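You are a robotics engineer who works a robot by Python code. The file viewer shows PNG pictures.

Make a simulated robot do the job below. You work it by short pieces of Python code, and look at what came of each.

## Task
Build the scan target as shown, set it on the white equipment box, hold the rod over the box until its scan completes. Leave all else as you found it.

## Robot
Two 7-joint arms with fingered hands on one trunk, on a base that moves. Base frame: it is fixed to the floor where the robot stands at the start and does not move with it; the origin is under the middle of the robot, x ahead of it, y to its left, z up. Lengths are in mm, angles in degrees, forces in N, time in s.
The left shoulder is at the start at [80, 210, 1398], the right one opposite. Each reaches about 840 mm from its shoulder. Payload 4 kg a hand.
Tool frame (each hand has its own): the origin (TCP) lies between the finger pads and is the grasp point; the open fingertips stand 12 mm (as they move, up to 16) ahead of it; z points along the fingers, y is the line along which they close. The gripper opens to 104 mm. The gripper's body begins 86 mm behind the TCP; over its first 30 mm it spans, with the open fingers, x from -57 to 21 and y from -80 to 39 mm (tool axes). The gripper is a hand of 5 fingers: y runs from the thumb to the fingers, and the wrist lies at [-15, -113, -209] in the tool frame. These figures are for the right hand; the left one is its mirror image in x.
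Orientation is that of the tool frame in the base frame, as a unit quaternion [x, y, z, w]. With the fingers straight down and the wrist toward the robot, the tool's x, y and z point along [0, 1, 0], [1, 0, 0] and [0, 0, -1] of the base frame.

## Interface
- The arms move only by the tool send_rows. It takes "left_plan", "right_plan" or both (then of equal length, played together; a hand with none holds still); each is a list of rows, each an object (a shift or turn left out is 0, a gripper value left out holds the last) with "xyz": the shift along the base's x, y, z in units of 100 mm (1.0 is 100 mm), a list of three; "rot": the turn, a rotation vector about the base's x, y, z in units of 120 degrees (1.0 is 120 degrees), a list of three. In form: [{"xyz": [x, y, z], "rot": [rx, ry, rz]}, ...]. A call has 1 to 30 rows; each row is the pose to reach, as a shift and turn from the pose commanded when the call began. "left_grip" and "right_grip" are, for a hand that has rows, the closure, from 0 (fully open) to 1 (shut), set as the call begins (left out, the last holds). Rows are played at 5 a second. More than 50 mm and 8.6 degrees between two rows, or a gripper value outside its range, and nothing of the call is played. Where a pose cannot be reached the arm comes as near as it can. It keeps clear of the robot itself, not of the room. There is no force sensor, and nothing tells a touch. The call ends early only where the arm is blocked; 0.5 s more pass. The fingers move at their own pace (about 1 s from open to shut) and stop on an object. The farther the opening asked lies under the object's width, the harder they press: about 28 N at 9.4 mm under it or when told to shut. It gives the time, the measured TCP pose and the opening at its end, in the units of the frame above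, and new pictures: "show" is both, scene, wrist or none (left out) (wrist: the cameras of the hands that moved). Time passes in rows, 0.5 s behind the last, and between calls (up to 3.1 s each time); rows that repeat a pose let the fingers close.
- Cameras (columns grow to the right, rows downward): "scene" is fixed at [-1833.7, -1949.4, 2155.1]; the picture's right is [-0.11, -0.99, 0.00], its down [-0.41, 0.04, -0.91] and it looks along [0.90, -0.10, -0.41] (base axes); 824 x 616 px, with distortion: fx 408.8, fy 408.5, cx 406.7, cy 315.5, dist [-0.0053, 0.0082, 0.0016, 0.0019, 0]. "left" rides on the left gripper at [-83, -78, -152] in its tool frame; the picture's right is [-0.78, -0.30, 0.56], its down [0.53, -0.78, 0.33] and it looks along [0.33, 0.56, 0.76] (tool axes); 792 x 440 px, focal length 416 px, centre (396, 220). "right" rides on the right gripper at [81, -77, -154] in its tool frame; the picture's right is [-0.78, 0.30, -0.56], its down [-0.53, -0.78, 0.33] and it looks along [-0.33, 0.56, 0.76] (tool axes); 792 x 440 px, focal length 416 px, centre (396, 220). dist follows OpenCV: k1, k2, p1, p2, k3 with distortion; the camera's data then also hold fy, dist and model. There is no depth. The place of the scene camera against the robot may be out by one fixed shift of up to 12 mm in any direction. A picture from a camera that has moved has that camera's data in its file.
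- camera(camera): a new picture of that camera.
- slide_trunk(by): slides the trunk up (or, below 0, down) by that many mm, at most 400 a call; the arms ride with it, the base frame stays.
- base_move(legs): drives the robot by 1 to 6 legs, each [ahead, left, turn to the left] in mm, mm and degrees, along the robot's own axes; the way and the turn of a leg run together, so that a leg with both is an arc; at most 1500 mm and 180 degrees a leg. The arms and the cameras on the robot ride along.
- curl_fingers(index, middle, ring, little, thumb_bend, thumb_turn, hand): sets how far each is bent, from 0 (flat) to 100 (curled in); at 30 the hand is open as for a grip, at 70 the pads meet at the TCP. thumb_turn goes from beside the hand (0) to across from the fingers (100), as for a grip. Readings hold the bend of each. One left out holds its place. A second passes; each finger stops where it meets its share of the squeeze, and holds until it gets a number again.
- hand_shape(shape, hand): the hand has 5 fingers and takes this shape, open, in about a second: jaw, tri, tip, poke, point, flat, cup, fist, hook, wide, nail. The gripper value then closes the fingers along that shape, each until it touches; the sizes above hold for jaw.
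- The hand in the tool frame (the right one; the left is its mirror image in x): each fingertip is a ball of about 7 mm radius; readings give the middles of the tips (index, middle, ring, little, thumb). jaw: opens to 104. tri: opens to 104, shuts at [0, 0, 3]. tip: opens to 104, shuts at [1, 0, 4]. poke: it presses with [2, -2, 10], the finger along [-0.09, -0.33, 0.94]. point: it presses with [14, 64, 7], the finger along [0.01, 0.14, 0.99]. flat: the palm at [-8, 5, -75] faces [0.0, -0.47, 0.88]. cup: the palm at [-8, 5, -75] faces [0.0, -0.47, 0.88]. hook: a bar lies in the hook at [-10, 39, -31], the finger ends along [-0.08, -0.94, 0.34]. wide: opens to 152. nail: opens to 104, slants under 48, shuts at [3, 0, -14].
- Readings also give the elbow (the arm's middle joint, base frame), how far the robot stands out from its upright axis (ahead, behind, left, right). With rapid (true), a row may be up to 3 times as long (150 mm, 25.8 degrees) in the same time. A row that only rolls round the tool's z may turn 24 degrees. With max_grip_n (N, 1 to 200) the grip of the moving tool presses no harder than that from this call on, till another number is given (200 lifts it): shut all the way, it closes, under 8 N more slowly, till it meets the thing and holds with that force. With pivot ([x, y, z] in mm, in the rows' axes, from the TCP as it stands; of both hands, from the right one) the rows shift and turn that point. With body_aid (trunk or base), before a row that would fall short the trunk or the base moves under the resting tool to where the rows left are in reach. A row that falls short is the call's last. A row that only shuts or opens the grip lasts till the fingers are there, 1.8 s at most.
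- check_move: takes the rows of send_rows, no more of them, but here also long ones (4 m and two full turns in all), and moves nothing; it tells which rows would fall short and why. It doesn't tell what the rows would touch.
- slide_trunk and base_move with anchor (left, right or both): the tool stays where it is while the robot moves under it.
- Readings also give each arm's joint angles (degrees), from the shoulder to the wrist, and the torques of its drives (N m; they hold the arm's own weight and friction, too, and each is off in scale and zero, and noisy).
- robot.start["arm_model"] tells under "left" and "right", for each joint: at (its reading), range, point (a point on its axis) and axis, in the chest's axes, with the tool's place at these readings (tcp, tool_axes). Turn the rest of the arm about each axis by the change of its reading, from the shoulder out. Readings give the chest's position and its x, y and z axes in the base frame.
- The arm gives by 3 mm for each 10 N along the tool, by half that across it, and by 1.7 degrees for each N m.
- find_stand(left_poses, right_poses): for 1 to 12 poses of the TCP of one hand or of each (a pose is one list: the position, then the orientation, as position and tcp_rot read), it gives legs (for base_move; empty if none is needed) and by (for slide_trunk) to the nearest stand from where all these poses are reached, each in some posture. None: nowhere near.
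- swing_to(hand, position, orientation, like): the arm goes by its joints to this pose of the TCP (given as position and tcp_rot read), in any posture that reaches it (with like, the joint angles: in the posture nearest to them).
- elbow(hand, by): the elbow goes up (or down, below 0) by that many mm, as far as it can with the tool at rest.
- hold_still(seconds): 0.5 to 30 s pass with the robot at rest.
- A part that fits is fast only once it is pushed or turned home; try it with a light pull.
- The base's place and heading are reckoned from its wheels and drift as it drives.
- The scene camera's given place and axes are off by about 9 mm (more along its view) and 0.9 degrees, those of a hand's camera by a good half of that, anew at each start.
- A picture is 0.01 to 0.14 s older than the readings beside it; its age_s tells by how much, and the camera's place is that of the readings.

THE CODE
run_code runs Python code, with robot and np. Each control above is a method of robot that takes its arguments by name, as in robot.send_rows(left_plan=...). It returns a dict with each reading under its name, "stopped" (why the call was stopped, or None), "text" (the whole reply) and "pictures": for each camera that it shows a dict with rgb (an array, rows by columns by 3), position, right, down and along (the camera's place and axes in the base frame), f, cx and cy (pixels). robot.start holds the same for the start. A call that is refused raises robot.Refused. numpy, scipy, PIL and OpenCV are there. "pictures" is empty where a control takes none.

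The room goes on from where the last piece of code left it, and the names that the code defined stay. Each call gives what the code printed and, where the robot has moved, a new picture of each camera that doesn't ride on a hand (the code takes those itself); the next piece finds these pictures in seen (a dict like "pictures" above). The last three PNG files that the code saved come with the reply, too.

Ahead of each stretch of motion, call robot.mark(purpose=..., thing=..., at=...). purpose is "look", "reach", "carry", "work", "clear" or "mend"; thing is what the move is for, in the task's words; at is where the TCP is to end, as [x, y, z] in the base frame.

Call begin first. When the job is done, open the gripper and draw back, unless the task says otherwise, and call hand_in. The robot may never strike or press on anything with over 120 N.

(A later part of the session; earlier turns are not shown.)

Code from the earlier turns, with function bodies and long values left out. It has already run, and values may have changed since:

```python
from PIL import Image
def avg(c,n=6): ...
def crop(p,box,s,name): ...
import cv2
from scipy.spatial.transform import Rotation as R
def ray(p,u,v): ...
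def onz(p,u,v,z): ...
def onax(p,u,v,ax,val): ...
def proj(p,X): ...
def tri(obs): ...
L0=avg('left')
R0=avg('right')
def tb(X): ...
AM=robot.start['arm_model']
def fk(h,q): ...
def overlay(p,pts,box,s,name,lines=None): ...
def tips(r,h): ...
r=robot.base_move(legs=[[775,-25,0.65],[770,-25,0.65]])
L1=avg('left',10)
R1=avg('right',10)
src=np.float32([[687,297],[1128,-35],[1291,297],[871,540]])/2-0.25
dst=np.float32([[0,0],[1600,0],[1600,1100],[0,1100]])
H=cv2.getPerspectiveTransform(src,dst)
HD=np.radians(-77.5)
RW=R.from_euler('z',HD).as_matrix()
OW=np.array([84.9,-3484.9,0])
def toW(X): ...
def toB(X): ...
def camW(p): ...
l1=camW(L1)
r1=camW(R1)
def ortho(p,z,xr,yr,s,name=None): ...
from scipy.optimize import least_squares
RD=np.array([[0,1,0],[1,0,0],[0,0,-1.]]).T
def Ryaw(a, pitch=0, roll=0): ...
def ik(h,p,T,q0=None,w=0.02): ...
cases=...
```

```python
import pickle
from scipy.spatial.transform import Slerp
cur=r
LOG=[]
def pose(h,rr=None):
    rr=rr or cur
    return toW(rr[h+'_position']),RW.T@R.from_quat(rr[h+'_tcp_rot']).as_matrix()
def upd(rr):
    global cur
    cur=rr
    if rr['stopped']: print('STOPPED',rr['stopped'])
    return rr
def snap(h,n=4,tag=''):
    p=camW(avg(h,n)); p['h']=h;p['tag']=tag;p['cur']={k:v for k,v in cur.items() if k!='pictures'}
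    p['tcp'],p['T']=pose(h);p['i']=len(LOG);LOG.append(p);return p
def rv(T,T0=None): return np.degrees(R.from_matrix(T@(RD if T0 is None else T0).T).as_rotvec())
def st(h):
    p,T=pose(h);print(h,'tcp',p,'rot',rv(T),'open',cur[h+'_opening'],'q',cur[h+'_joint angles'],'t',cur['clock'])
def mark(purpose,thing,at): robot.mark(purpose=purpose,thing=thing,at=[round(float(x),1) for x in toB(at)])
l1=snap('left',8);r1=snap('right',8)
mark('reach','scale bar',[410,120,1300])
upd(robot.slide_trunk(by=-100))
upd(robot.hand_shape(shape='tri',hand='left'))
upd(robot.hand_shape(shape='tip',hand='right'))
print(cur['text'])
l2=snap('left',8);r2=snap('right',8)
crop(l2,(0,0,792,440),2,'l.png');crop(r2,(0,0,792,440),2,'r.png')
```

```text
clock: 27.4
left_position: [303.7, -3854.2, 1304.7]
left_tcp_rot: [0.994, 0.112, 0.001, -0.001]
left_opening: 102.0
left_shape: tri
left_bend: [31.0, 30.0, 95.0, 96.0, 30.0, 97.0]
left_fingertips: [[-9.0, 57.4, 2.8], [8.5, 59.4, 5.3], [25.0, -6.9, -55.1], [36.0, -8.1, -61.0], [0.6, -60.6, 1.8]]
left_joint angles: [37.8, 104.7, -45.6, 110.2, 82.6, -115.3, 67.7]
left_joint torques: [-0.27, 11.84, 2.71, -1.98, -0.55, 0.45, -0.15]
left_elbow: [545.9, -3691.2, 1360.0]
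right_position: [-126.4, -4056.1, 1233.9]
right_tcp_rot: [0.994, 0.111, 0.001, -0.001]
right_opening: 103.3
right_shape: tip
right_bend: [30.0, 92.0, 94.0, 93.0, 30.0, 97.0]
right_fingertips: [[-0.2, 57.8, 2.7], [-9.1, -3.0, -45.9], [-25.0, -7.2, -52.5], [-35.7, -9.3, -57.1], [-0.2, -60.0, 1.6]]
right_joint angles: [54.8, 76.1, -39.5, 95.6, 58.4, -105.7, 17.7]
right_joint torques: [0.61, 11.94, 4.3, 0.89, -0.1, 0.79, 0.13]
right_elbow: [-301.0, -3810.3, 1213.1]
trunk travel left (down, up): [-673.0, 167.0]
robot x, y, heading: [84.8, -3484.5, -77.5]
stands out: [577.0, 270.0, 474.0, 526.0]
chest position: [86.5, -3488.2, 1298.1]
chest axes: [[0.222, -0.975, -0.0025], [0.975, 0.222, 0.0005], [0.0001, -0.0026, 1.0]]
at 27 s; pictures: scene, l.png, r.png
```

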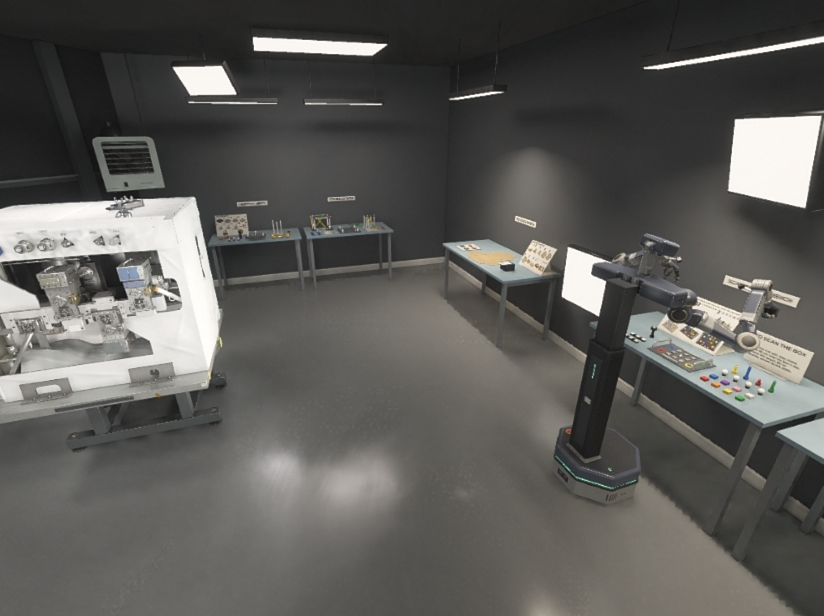

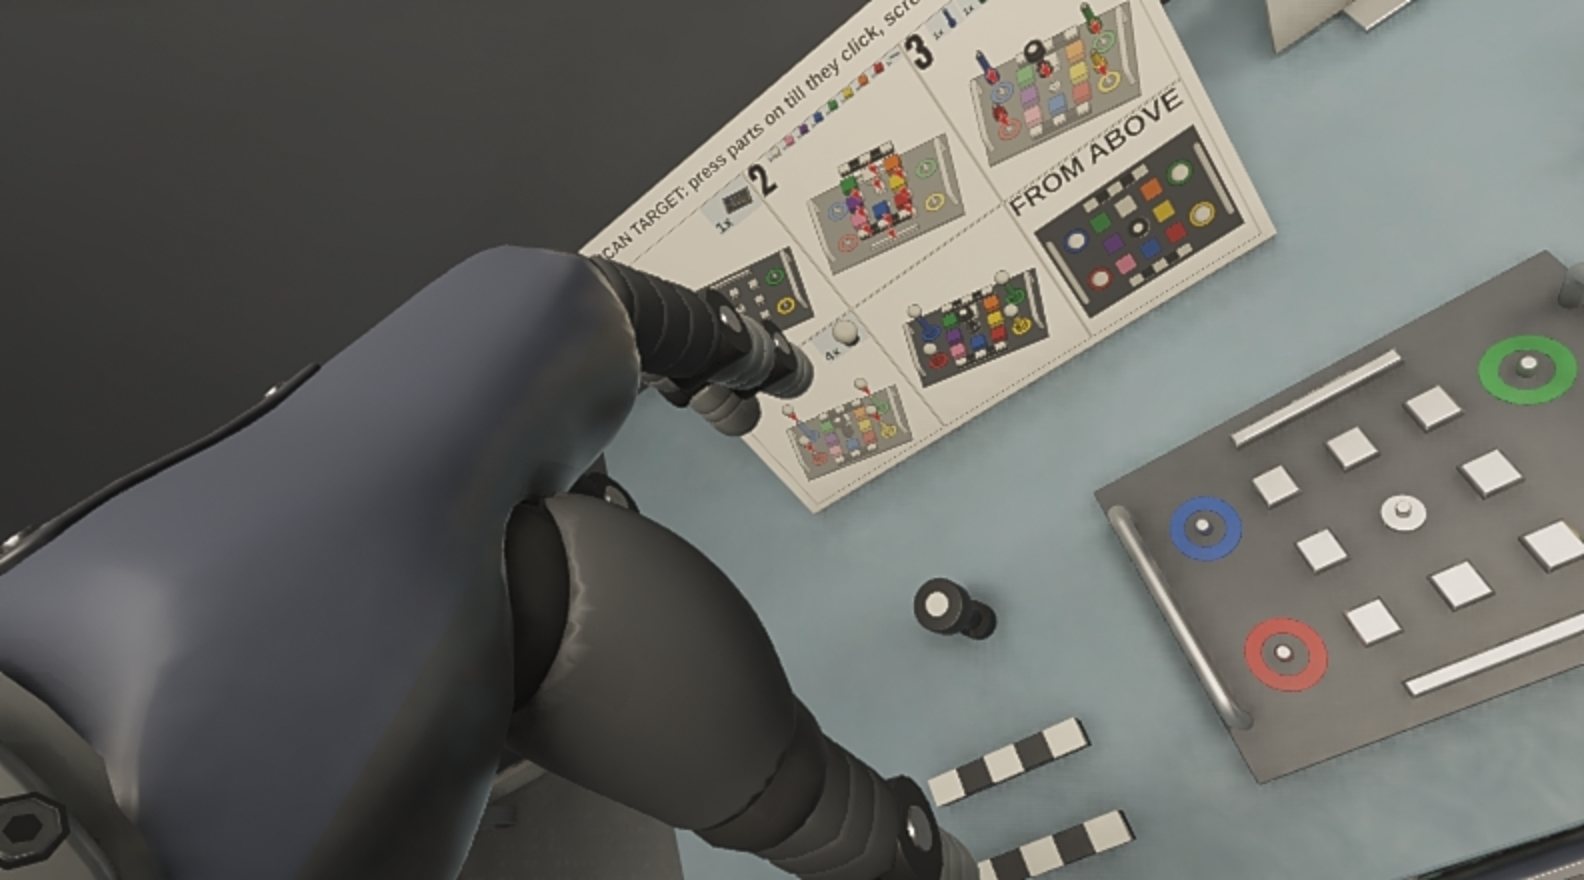

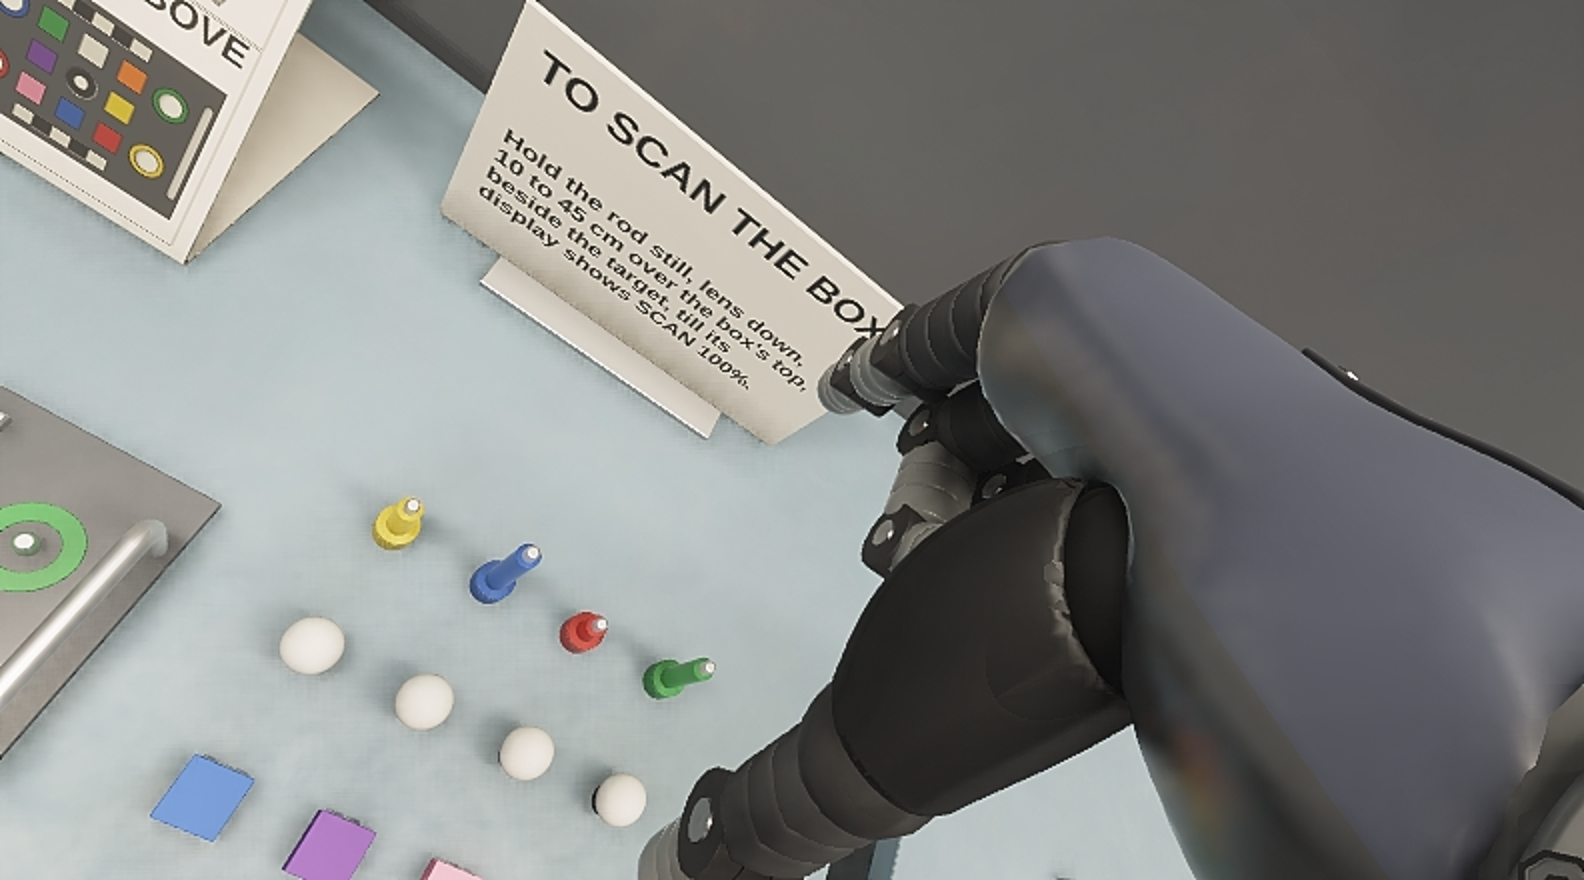

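```python
from scipy.interpolate import PchipInterpolator
CMD={h:pose(h) for h in ['left','right']}
def sync(h): CMD[h]=pose(h)
def dense(p0,T0,keys,rnd=25):
    P=[np.array(p0,float)]+[np.array(k[0],float) for k in keys];Ts=[T0]+[k[1] for k in keys]
    pts=[];rots=[]
    for i in range(len(keys)):
        d=np.linalg.norm(P[i+1]-P[i]);w=R.from_matrix(Ts[i+1]@Ts[i].T).as_rotvec()
        n=max(2,int(max(d,np.degrees(np.linalg.norm(w))*5)))
        for t in np.arange(n)/n:
            pts.append(P[i]+t*(P[i+1]-P[i]));rots.append((R.from_rotvec(w*t)*R.from_matrix(Ts[i])).as_quat())
    pts.append(P[-1]);rots.append(R.from_matrix(Ts[-1]).as_quat())
    pts=np.array(pts);rots=np.array(rots)
    for i in range(1,len(rots)):
        if rots[i]@rots[i-1]<0: rots[i]*=-1
    if len(keys)>1 and rnd>0:
        X=np.c_[pts,rots];Y=X.copy()
        for i in range(len(X)):
            k=min(rnd,i,len(X)-1-i);Y[i]=X[i-k:i+k+1].mean(0)
        pts=Y[:,:3];rots=Y[:,3:]/np.linalg.norm(Y[:,3:],axis=1)[:,None]
    return pts,R.from_quat(rots)
def cost(pts,rots,v,w):
    ds=np.linalg.norm(np.diff(pts,axis=0),axis=1)/v;dr=np.degrees((rots[1:]*rots[:-1].inv()).magnitude())/w
    return np.r_[0,np.cumsum(np.maximum(ds,dr)+1e-9)]
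def plan(keysets,v=40,w=7.5,rnd=25,hold=0,nmin=1,ease=True):
    D={h:dense(*CMD[h],k,rnd) for h,k in keysets.items()};C={h:cost(*D[h],v,w) for h in D}
    n0=max(c[-1] for c in C.values())
    if ease and n0>2.5:
        n=max(int(np.ceil(n0+1.3)),nmin);sp=np.ones(n);sp[0]=0.6;sp[-1]=0.35;sp[-2]=0.75
    else:
        n=max(int(np.ceil(n0-1e-6)),nmin);sp=np.ones(n)
    s=np.cumsum(sp)/sp.sum();out={}
    for h in D:
        pts,rots=D[h];c=C[h];t=np.clip(s*c[-1],0,c[-1])
        PP=np.stack([np.interp(t,c,pts[:,i]) for i in range(3)],1);RR=Slerp(c,rots)(t)
        out[h]=[(PP[i],RR[i].as_matrix()) for i in range(n)];out[h]+=[out[h][-1]]*hold
    return out
def rows(h,poses):
    p0,T0=CMD[h];out=[];prev=np.zeros(3)
    for p,T in poses:
        w=R.from_matrix(T@T0.T).as_rotvec()
        a=np.linalg.norm(w)
        if a>1e-6:
            w2=w*(1-2*np.pi/a)
            if np.linalg.norm(w2-prev)<np.linalg.norm(w-prev): w=w2
        prev=w
        out.append({'xyz':[float(x) for x in RW@(p-p0)/100],'rot':[float(x) for x in RW@np.degrees(w)/120]})
    return out
def play(pl,grip=None,**kw):
    n=len(next(iter(pl.values())))
    for i in range(0,n,30):
        a={h+'_plan':rows(h,pl[h][i:i+30]) for h in pl}
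        for h,g in (grip or {}).items(): a[h+'_grip']=float(g)
        rr=upd(robot.send_rows(**a,**kw))
        for h in pl:
            CMD[h]=pl[h][i:i+30][-1]
        extra=[l for l in rr['text'].split('\n') if not any(l.startswith(k) for k in ['clock','left_','right_','trunk travel','robot x','stands out','chest '])]
        if extra: print('TEXT',extra)
        if rr['stopped']:
            for h in pl: sync(h)
            break
    return rr
def go(h,keys,grip=None,v=40,w=7.5,rnd=25,hold=0,nmin=1,ease=True,**kw):
    return play(plan({h:keys},v,w,rnd,hold,nmin,ease),None if grip is None else {h:grip},**kw)
def check(pl):
    t=robot.check_move(**{h+'_plan':rows(h,pl[h][:30]) for h in pl})['text'];print(t)
def G(op): return float(np.clip(1-op/103.5,0,1))
pl=plan({'left':[((400,150,1120),Ryaw(0))],'right':[((470,-320,1120),Ryaw(45))]})
check(pl)
mark('reach','scale bar',[400,150,1120])
play(pl,{'left':G(50),'right':G(50)})
st('left');st('right');print(cur['left_fingertips'],cur['right_fingertips'])
l3=snap('left',8);r3=snap('right',8)
crop(l3,(0,0,792,440),2,'l.png');crop(r3,(0,0,792,440),2,'r.png')
```

```text
every row is in reach
left fingertips at the last pose, as now bent (base frame): [[321.0, -3900.0, 1118.0], [339.0, -3897.0, 1117.0], [340.0, -3829.0, 1176.0], [352.0, -3826.0, 1182.0], [304.0, -3783.0, 1119.0]]
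right fingertips at the last pose, as now bent (base frame): [[-76.0, -4043.0, 1118.0], [-132.0, -4018.0, 1167.0], [-144.0, -4029.0, 1174.0], [-152.0, -4038.0, 1178.0], [-175.0, -3981.0, 1119.0]]
TEXT ["left joints allow a turn about the tool's z of: [230.0, -100.0]", "right joints allow a turn about the tool's z of: [140.0, -110.0]"]
left tcp [ 399.3  150.  1121.4] rot [ 0.   0.  -0.1] open 49.8 q [51.8, 91.1, -80.9, 130.8, 60.5, -88.4, 77.6] t 30.2
right tcp [ 469.1 -318.7 1122.7] rot [ 0.1 -0.1 45.1] open 50.4 q [65.6, 59.1, -46.6, 95.0, 77.3, -98.7, -31.2] t 30.2
[[-8.9, 31.6, 4.1], [9.6, 32.3, 3.6], [25.5, -6.1, -56.2], [35.7, -7.3, -61.6], [-0.5, -33.8, 3.0]] [[-0.9, 32.3, 3.6], [-8.9, -5.1, -46.5], [-24.2, -7.2, -54.5], [-36.4, -7.5, -60.3], [-0.7, -33.3, 2.8]]
at 30 s; pictures: scene, l.png, r.png
```

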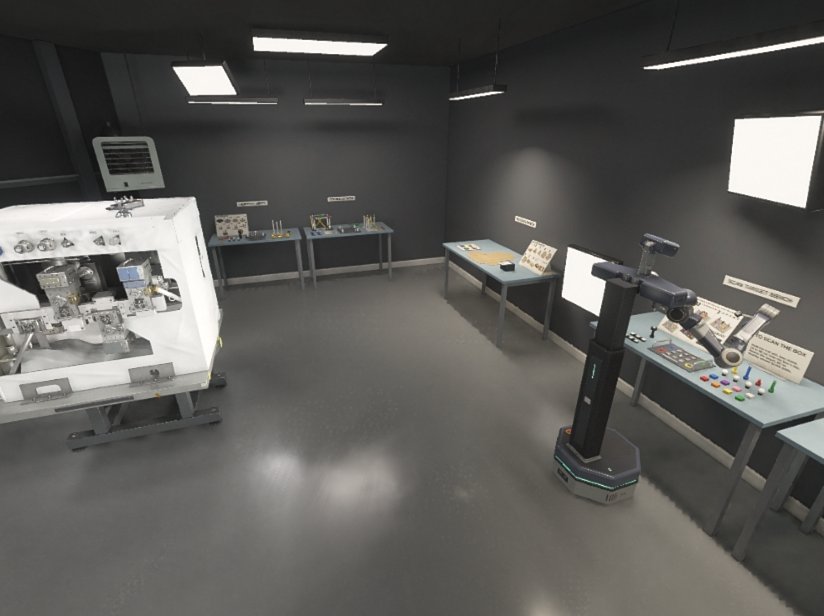

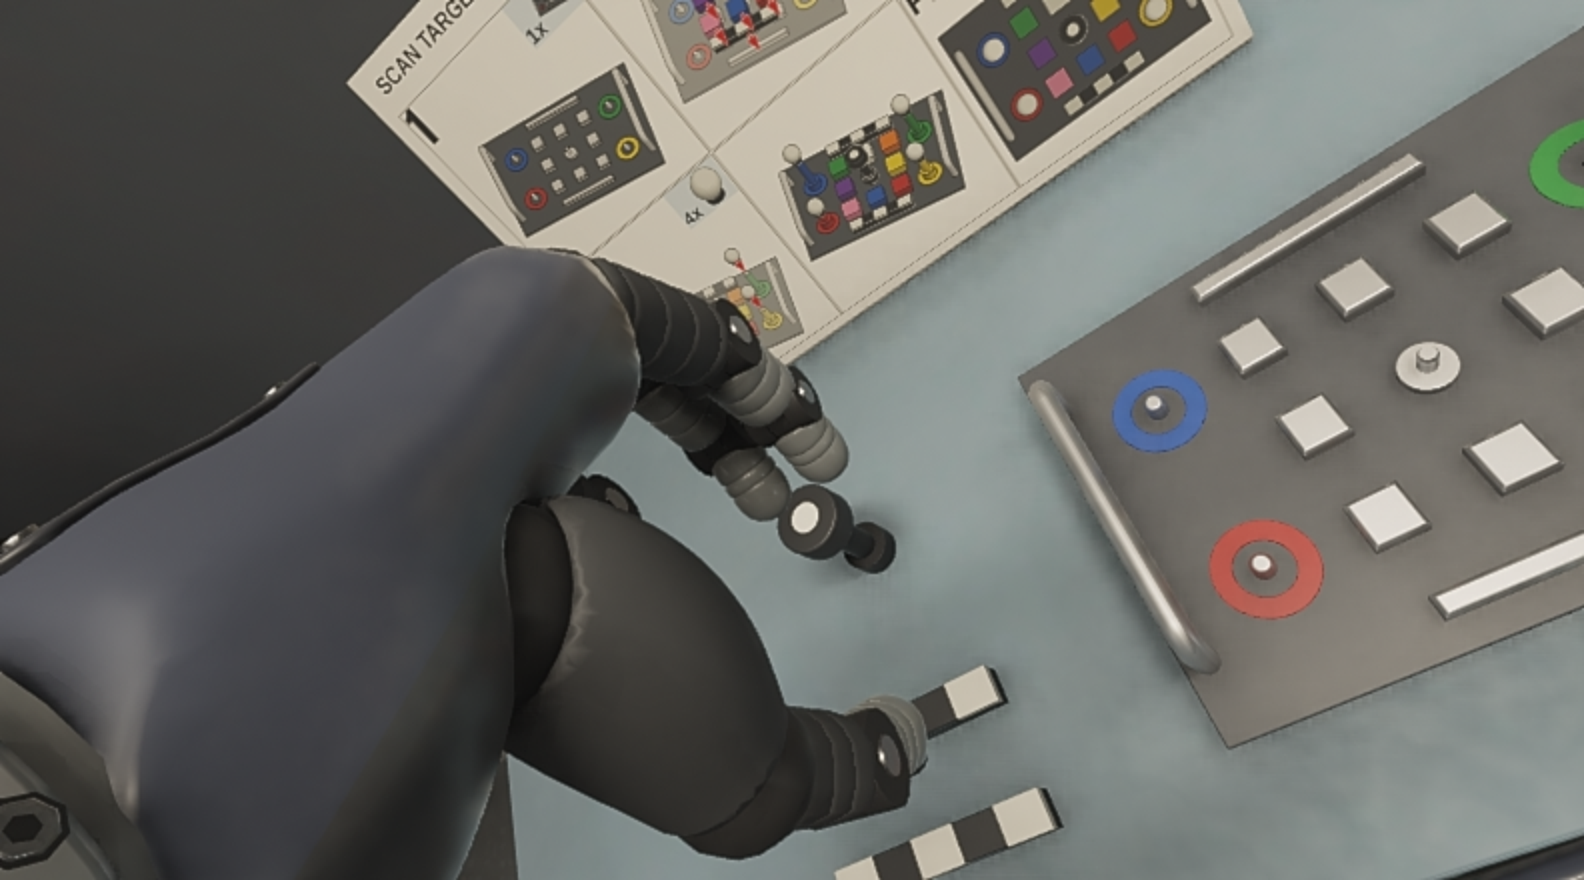

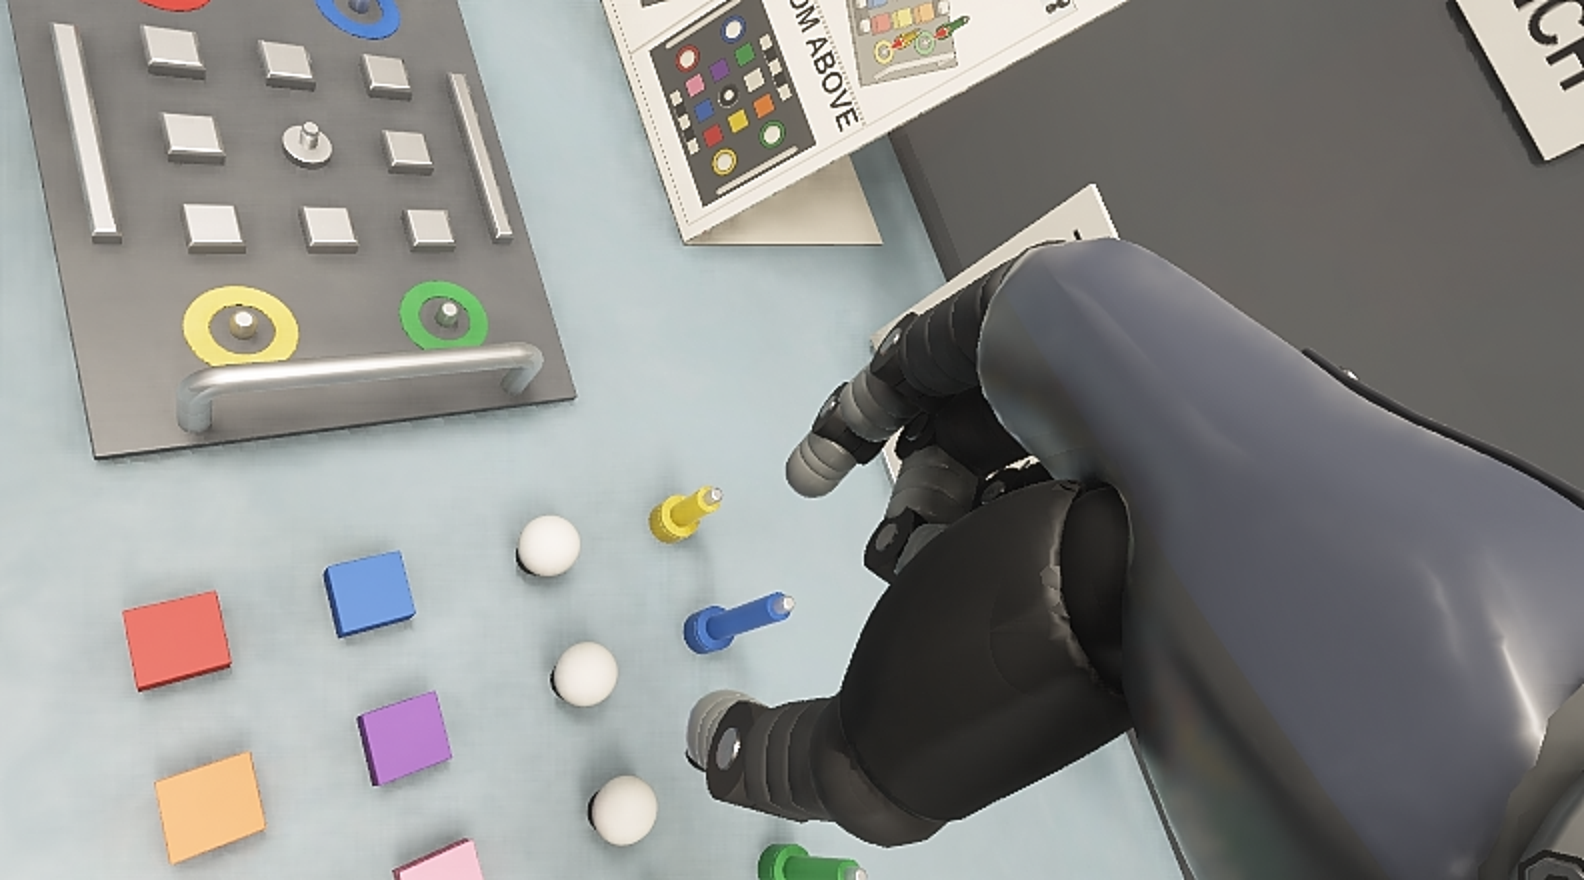

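```python
pl=plan({'left':[((372,248,965),Ryaw(-1.3))],'right':[((385,-262,990),Ryaw(88.7))]})
mark('reach','scale bar',[372,248,965])
play(pl,{'left':G(40),'right':G(48)})
st('left');st('right');print(cur['left_fingertips'],cur['right_fingertips'])
l4=snap('left',8);r4=snap('right',8)
crop(l4,(0,0,792,440),2,'l.png');crop(r4,(0,0,792,440),2,'r.png')
for p in LOG:
    C=np.array([p['right'],p['down'],p['along']]).T
    with np.printoptions(precision=4): print(p['h'],p['T'].T@(p['position']-p['tcp']),(p['T'].T@C).T.ravel())
```

```text
TEXT ["left joints allow a turn about the tool's z of: [30.0, -100.0]", "right joints allow a turn about the tool's z of: [170.0, -130.0]"]
left tcp [372.9 248.4 966.3] rot [ 0.   0.1 -1.1] open 36.1 q [84.6, 75.6, -120.3, 129.0, 25.4, -56.5, 64.3] t 32.4
right tcp [ 384.7 -260.1  992. ] rot [-0.  -0.1 88.9] open 47.7 q [75.0, 46.6, -69.2, 96.8, 83.7, -101.5, -72.7] t 32.4
[[-9.0, 27.6, 3.7], [8.9, 26.3, 3.7], [25.3, -7.1, -55.4], [35.7, -7.3, -61.6], [1.6, -27.5, 3.6]] [[-0.6, 30.9, 4.9], [-8.9, -5.1, -46.5], [-24.2, -7.2, -54.5], [-36.4, -7.5, -60.3], [0.0, -32.9, 3.3]]
left [ -83.9799  -79.5867 -151.1222] [-0.7765 -0.2934  0.5576  0.5331 -0.7775  0.3333  0.3359  0.556   0.7602]
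right [  80.3115  -77.9513 -153.9138] [-0.7753  0.2969 -0.5574 -0.5358 -0.7765  0.3316 -0.3343  0.5558  0.7611]
left [ -85.4077  -79.842  -151.3487] [-0.7778 -0.2963  0.5543  0.534  -0.7766  0.3341  0.3315  0.5559  0.7624]
right [  81.4111  -76.7715 -153.1852] [-0.775   0.2978 -0.5574 -0.537  -0.7754  0.3322 -0.3334  0.5568  0.7608]
left [ -85.4385  -78.4808 -149.9   ] [-0.7767 -0.2946  0.5568  0.5331 -0.7782  0.3318  0.3355  0.5545  0.7615]
right [  81.9009  -76.9724 -152.6452] [-0.7748  0.2958 -0.5587 -0.5352 -0.7772  0.3309 -0.3364  0.5554  0.7604]
left [ -85.2636  -80.3777 -151.2572] [-0.7764 -0.2974  0.5555  0.5345 -0.7779  0.3305  0.3339  0.5536  0.7629]
right [  82.9849  -79.2706 -154.3292] [-0.7749  0.2977 -0.5576 -0.536  -0.777   0.3299 -0.335   0.5546  0.7617]
at 32 s; pictures: scene, l.png, r.png
```

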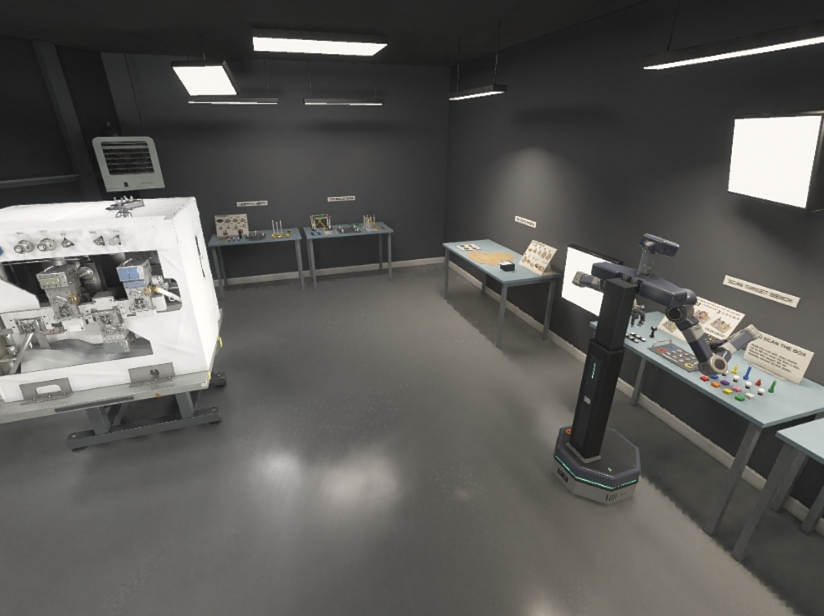

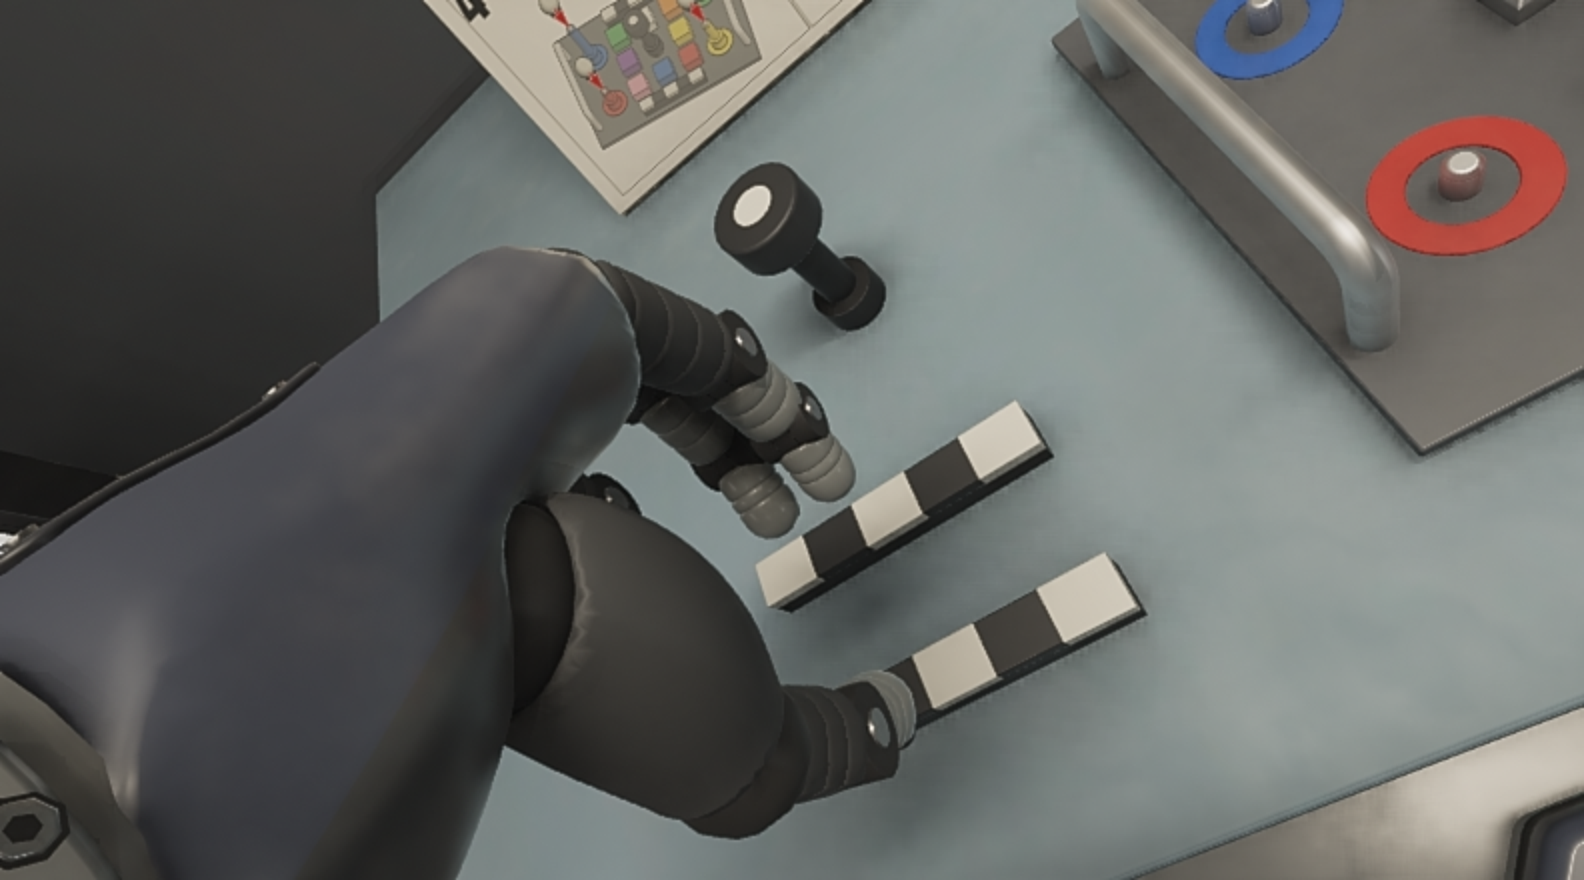

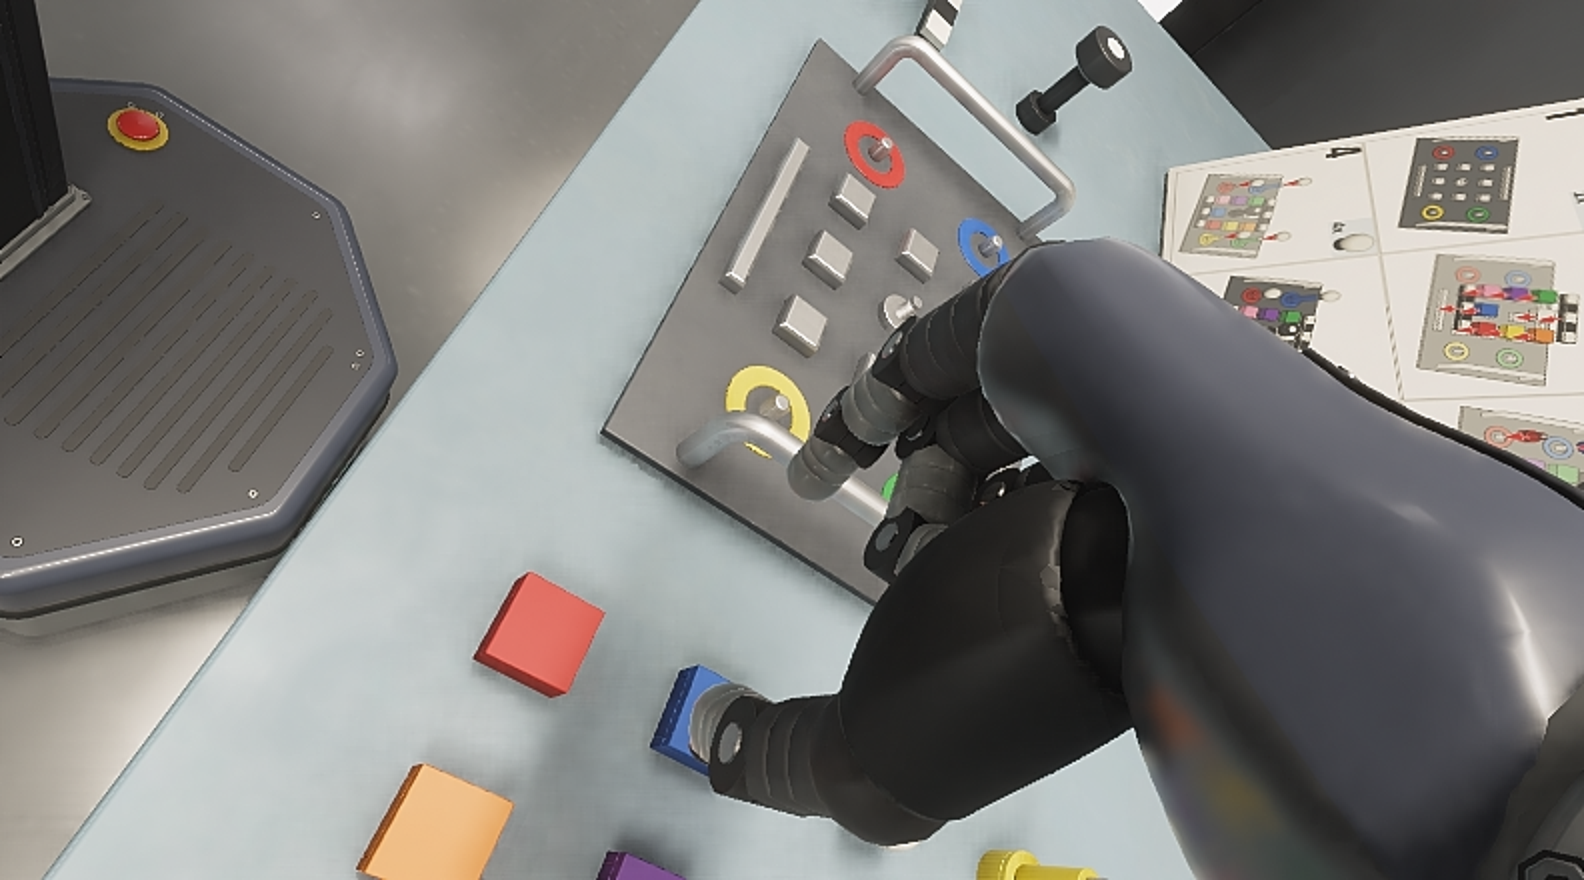

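```python
for h in ['left','right']:
    for i in range(3):
        q=robot.camera(camera=h);p=camW(q['pictures'][h]);print(h,p['position'],p['along'].round(4).tolist(),p['age_s'],list(q.keys()))
print(l4['position'],r4['position'])
l5=snap('left',8);r5=snap('right',8)
print(np.abs(l5['rgb'].astype(float)-l4['rgb']).mean(),np.abs(r5['rgb'].astype(float)-r4['rgb']).mean())
for h,p in [('left',L0),('right',R0)]:
    T=R.from_quat(robot.start[h+'_tcp_rot']).as_matrix();C=np.array([p['right'],p['down'],p['along']]).T
    with np.printoptions(precision=4): print(h,T.T@(p['position']-robot.start[h+'_position']),(T.T@C).T.ravel())
crop(l5,(500,0,792,240),5,'a.png');crop(r3,(0,0,300,240),5,'b.png');crop(r5,(220,270,400,440),6,'c.png')
```

```text
left [ 291.1  164.7 1117.7] [0.5586, 0.3231, -0.7639] 0.048 ['stopped', 'text', 'taken', 'pictures']
left [ 291.1  164.7 1117.7] [0.5586, 0.3231, -0.7639] 0.048 ['stopped', 'text', 'taken', 'pictures']
left [ 291.1  164.7 1117.7] [0.5586, 0.3231, -0.7639] 0.048 ['stopped', 'text', 'taken', 'pictures']
right [ 300.  -338.1 1146.1] [0.3464, 0.5492, -0.7605] 0.032 ['stopped', 'text', 'taken', 'pictures']
right [ 300.  -338.1 1146.1] [0.3464, 0.5492, -0.7605] 0.032 ['stopped', 'text', 'taken', 'pictures']
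right [ 300.  -338.1 1146.1] [0.3464, 0.5492, -0.7605] 0.032 ['stopped', 'text', 'taken', 'pictures']
[ 291.1  164.7 1117.7] [ 300.  -338.1 1146.1]
1.5342889118457301 0.46726354453627184
left [ -82.413   -81.013  -150.4691] [-0.775  -0.2954  0.5586  0.535  -0.7772  0.3311  0.3364  0.5556  0.7604]
right [  80.7     -78.0319 -152.5799] [-0.7768  0.2959 -0.5559 -0.5348 -0.7763  0.334  -0.3327  0.5568  0.7611]
at 32 s; pictures: a.png, b.png, c.png
```

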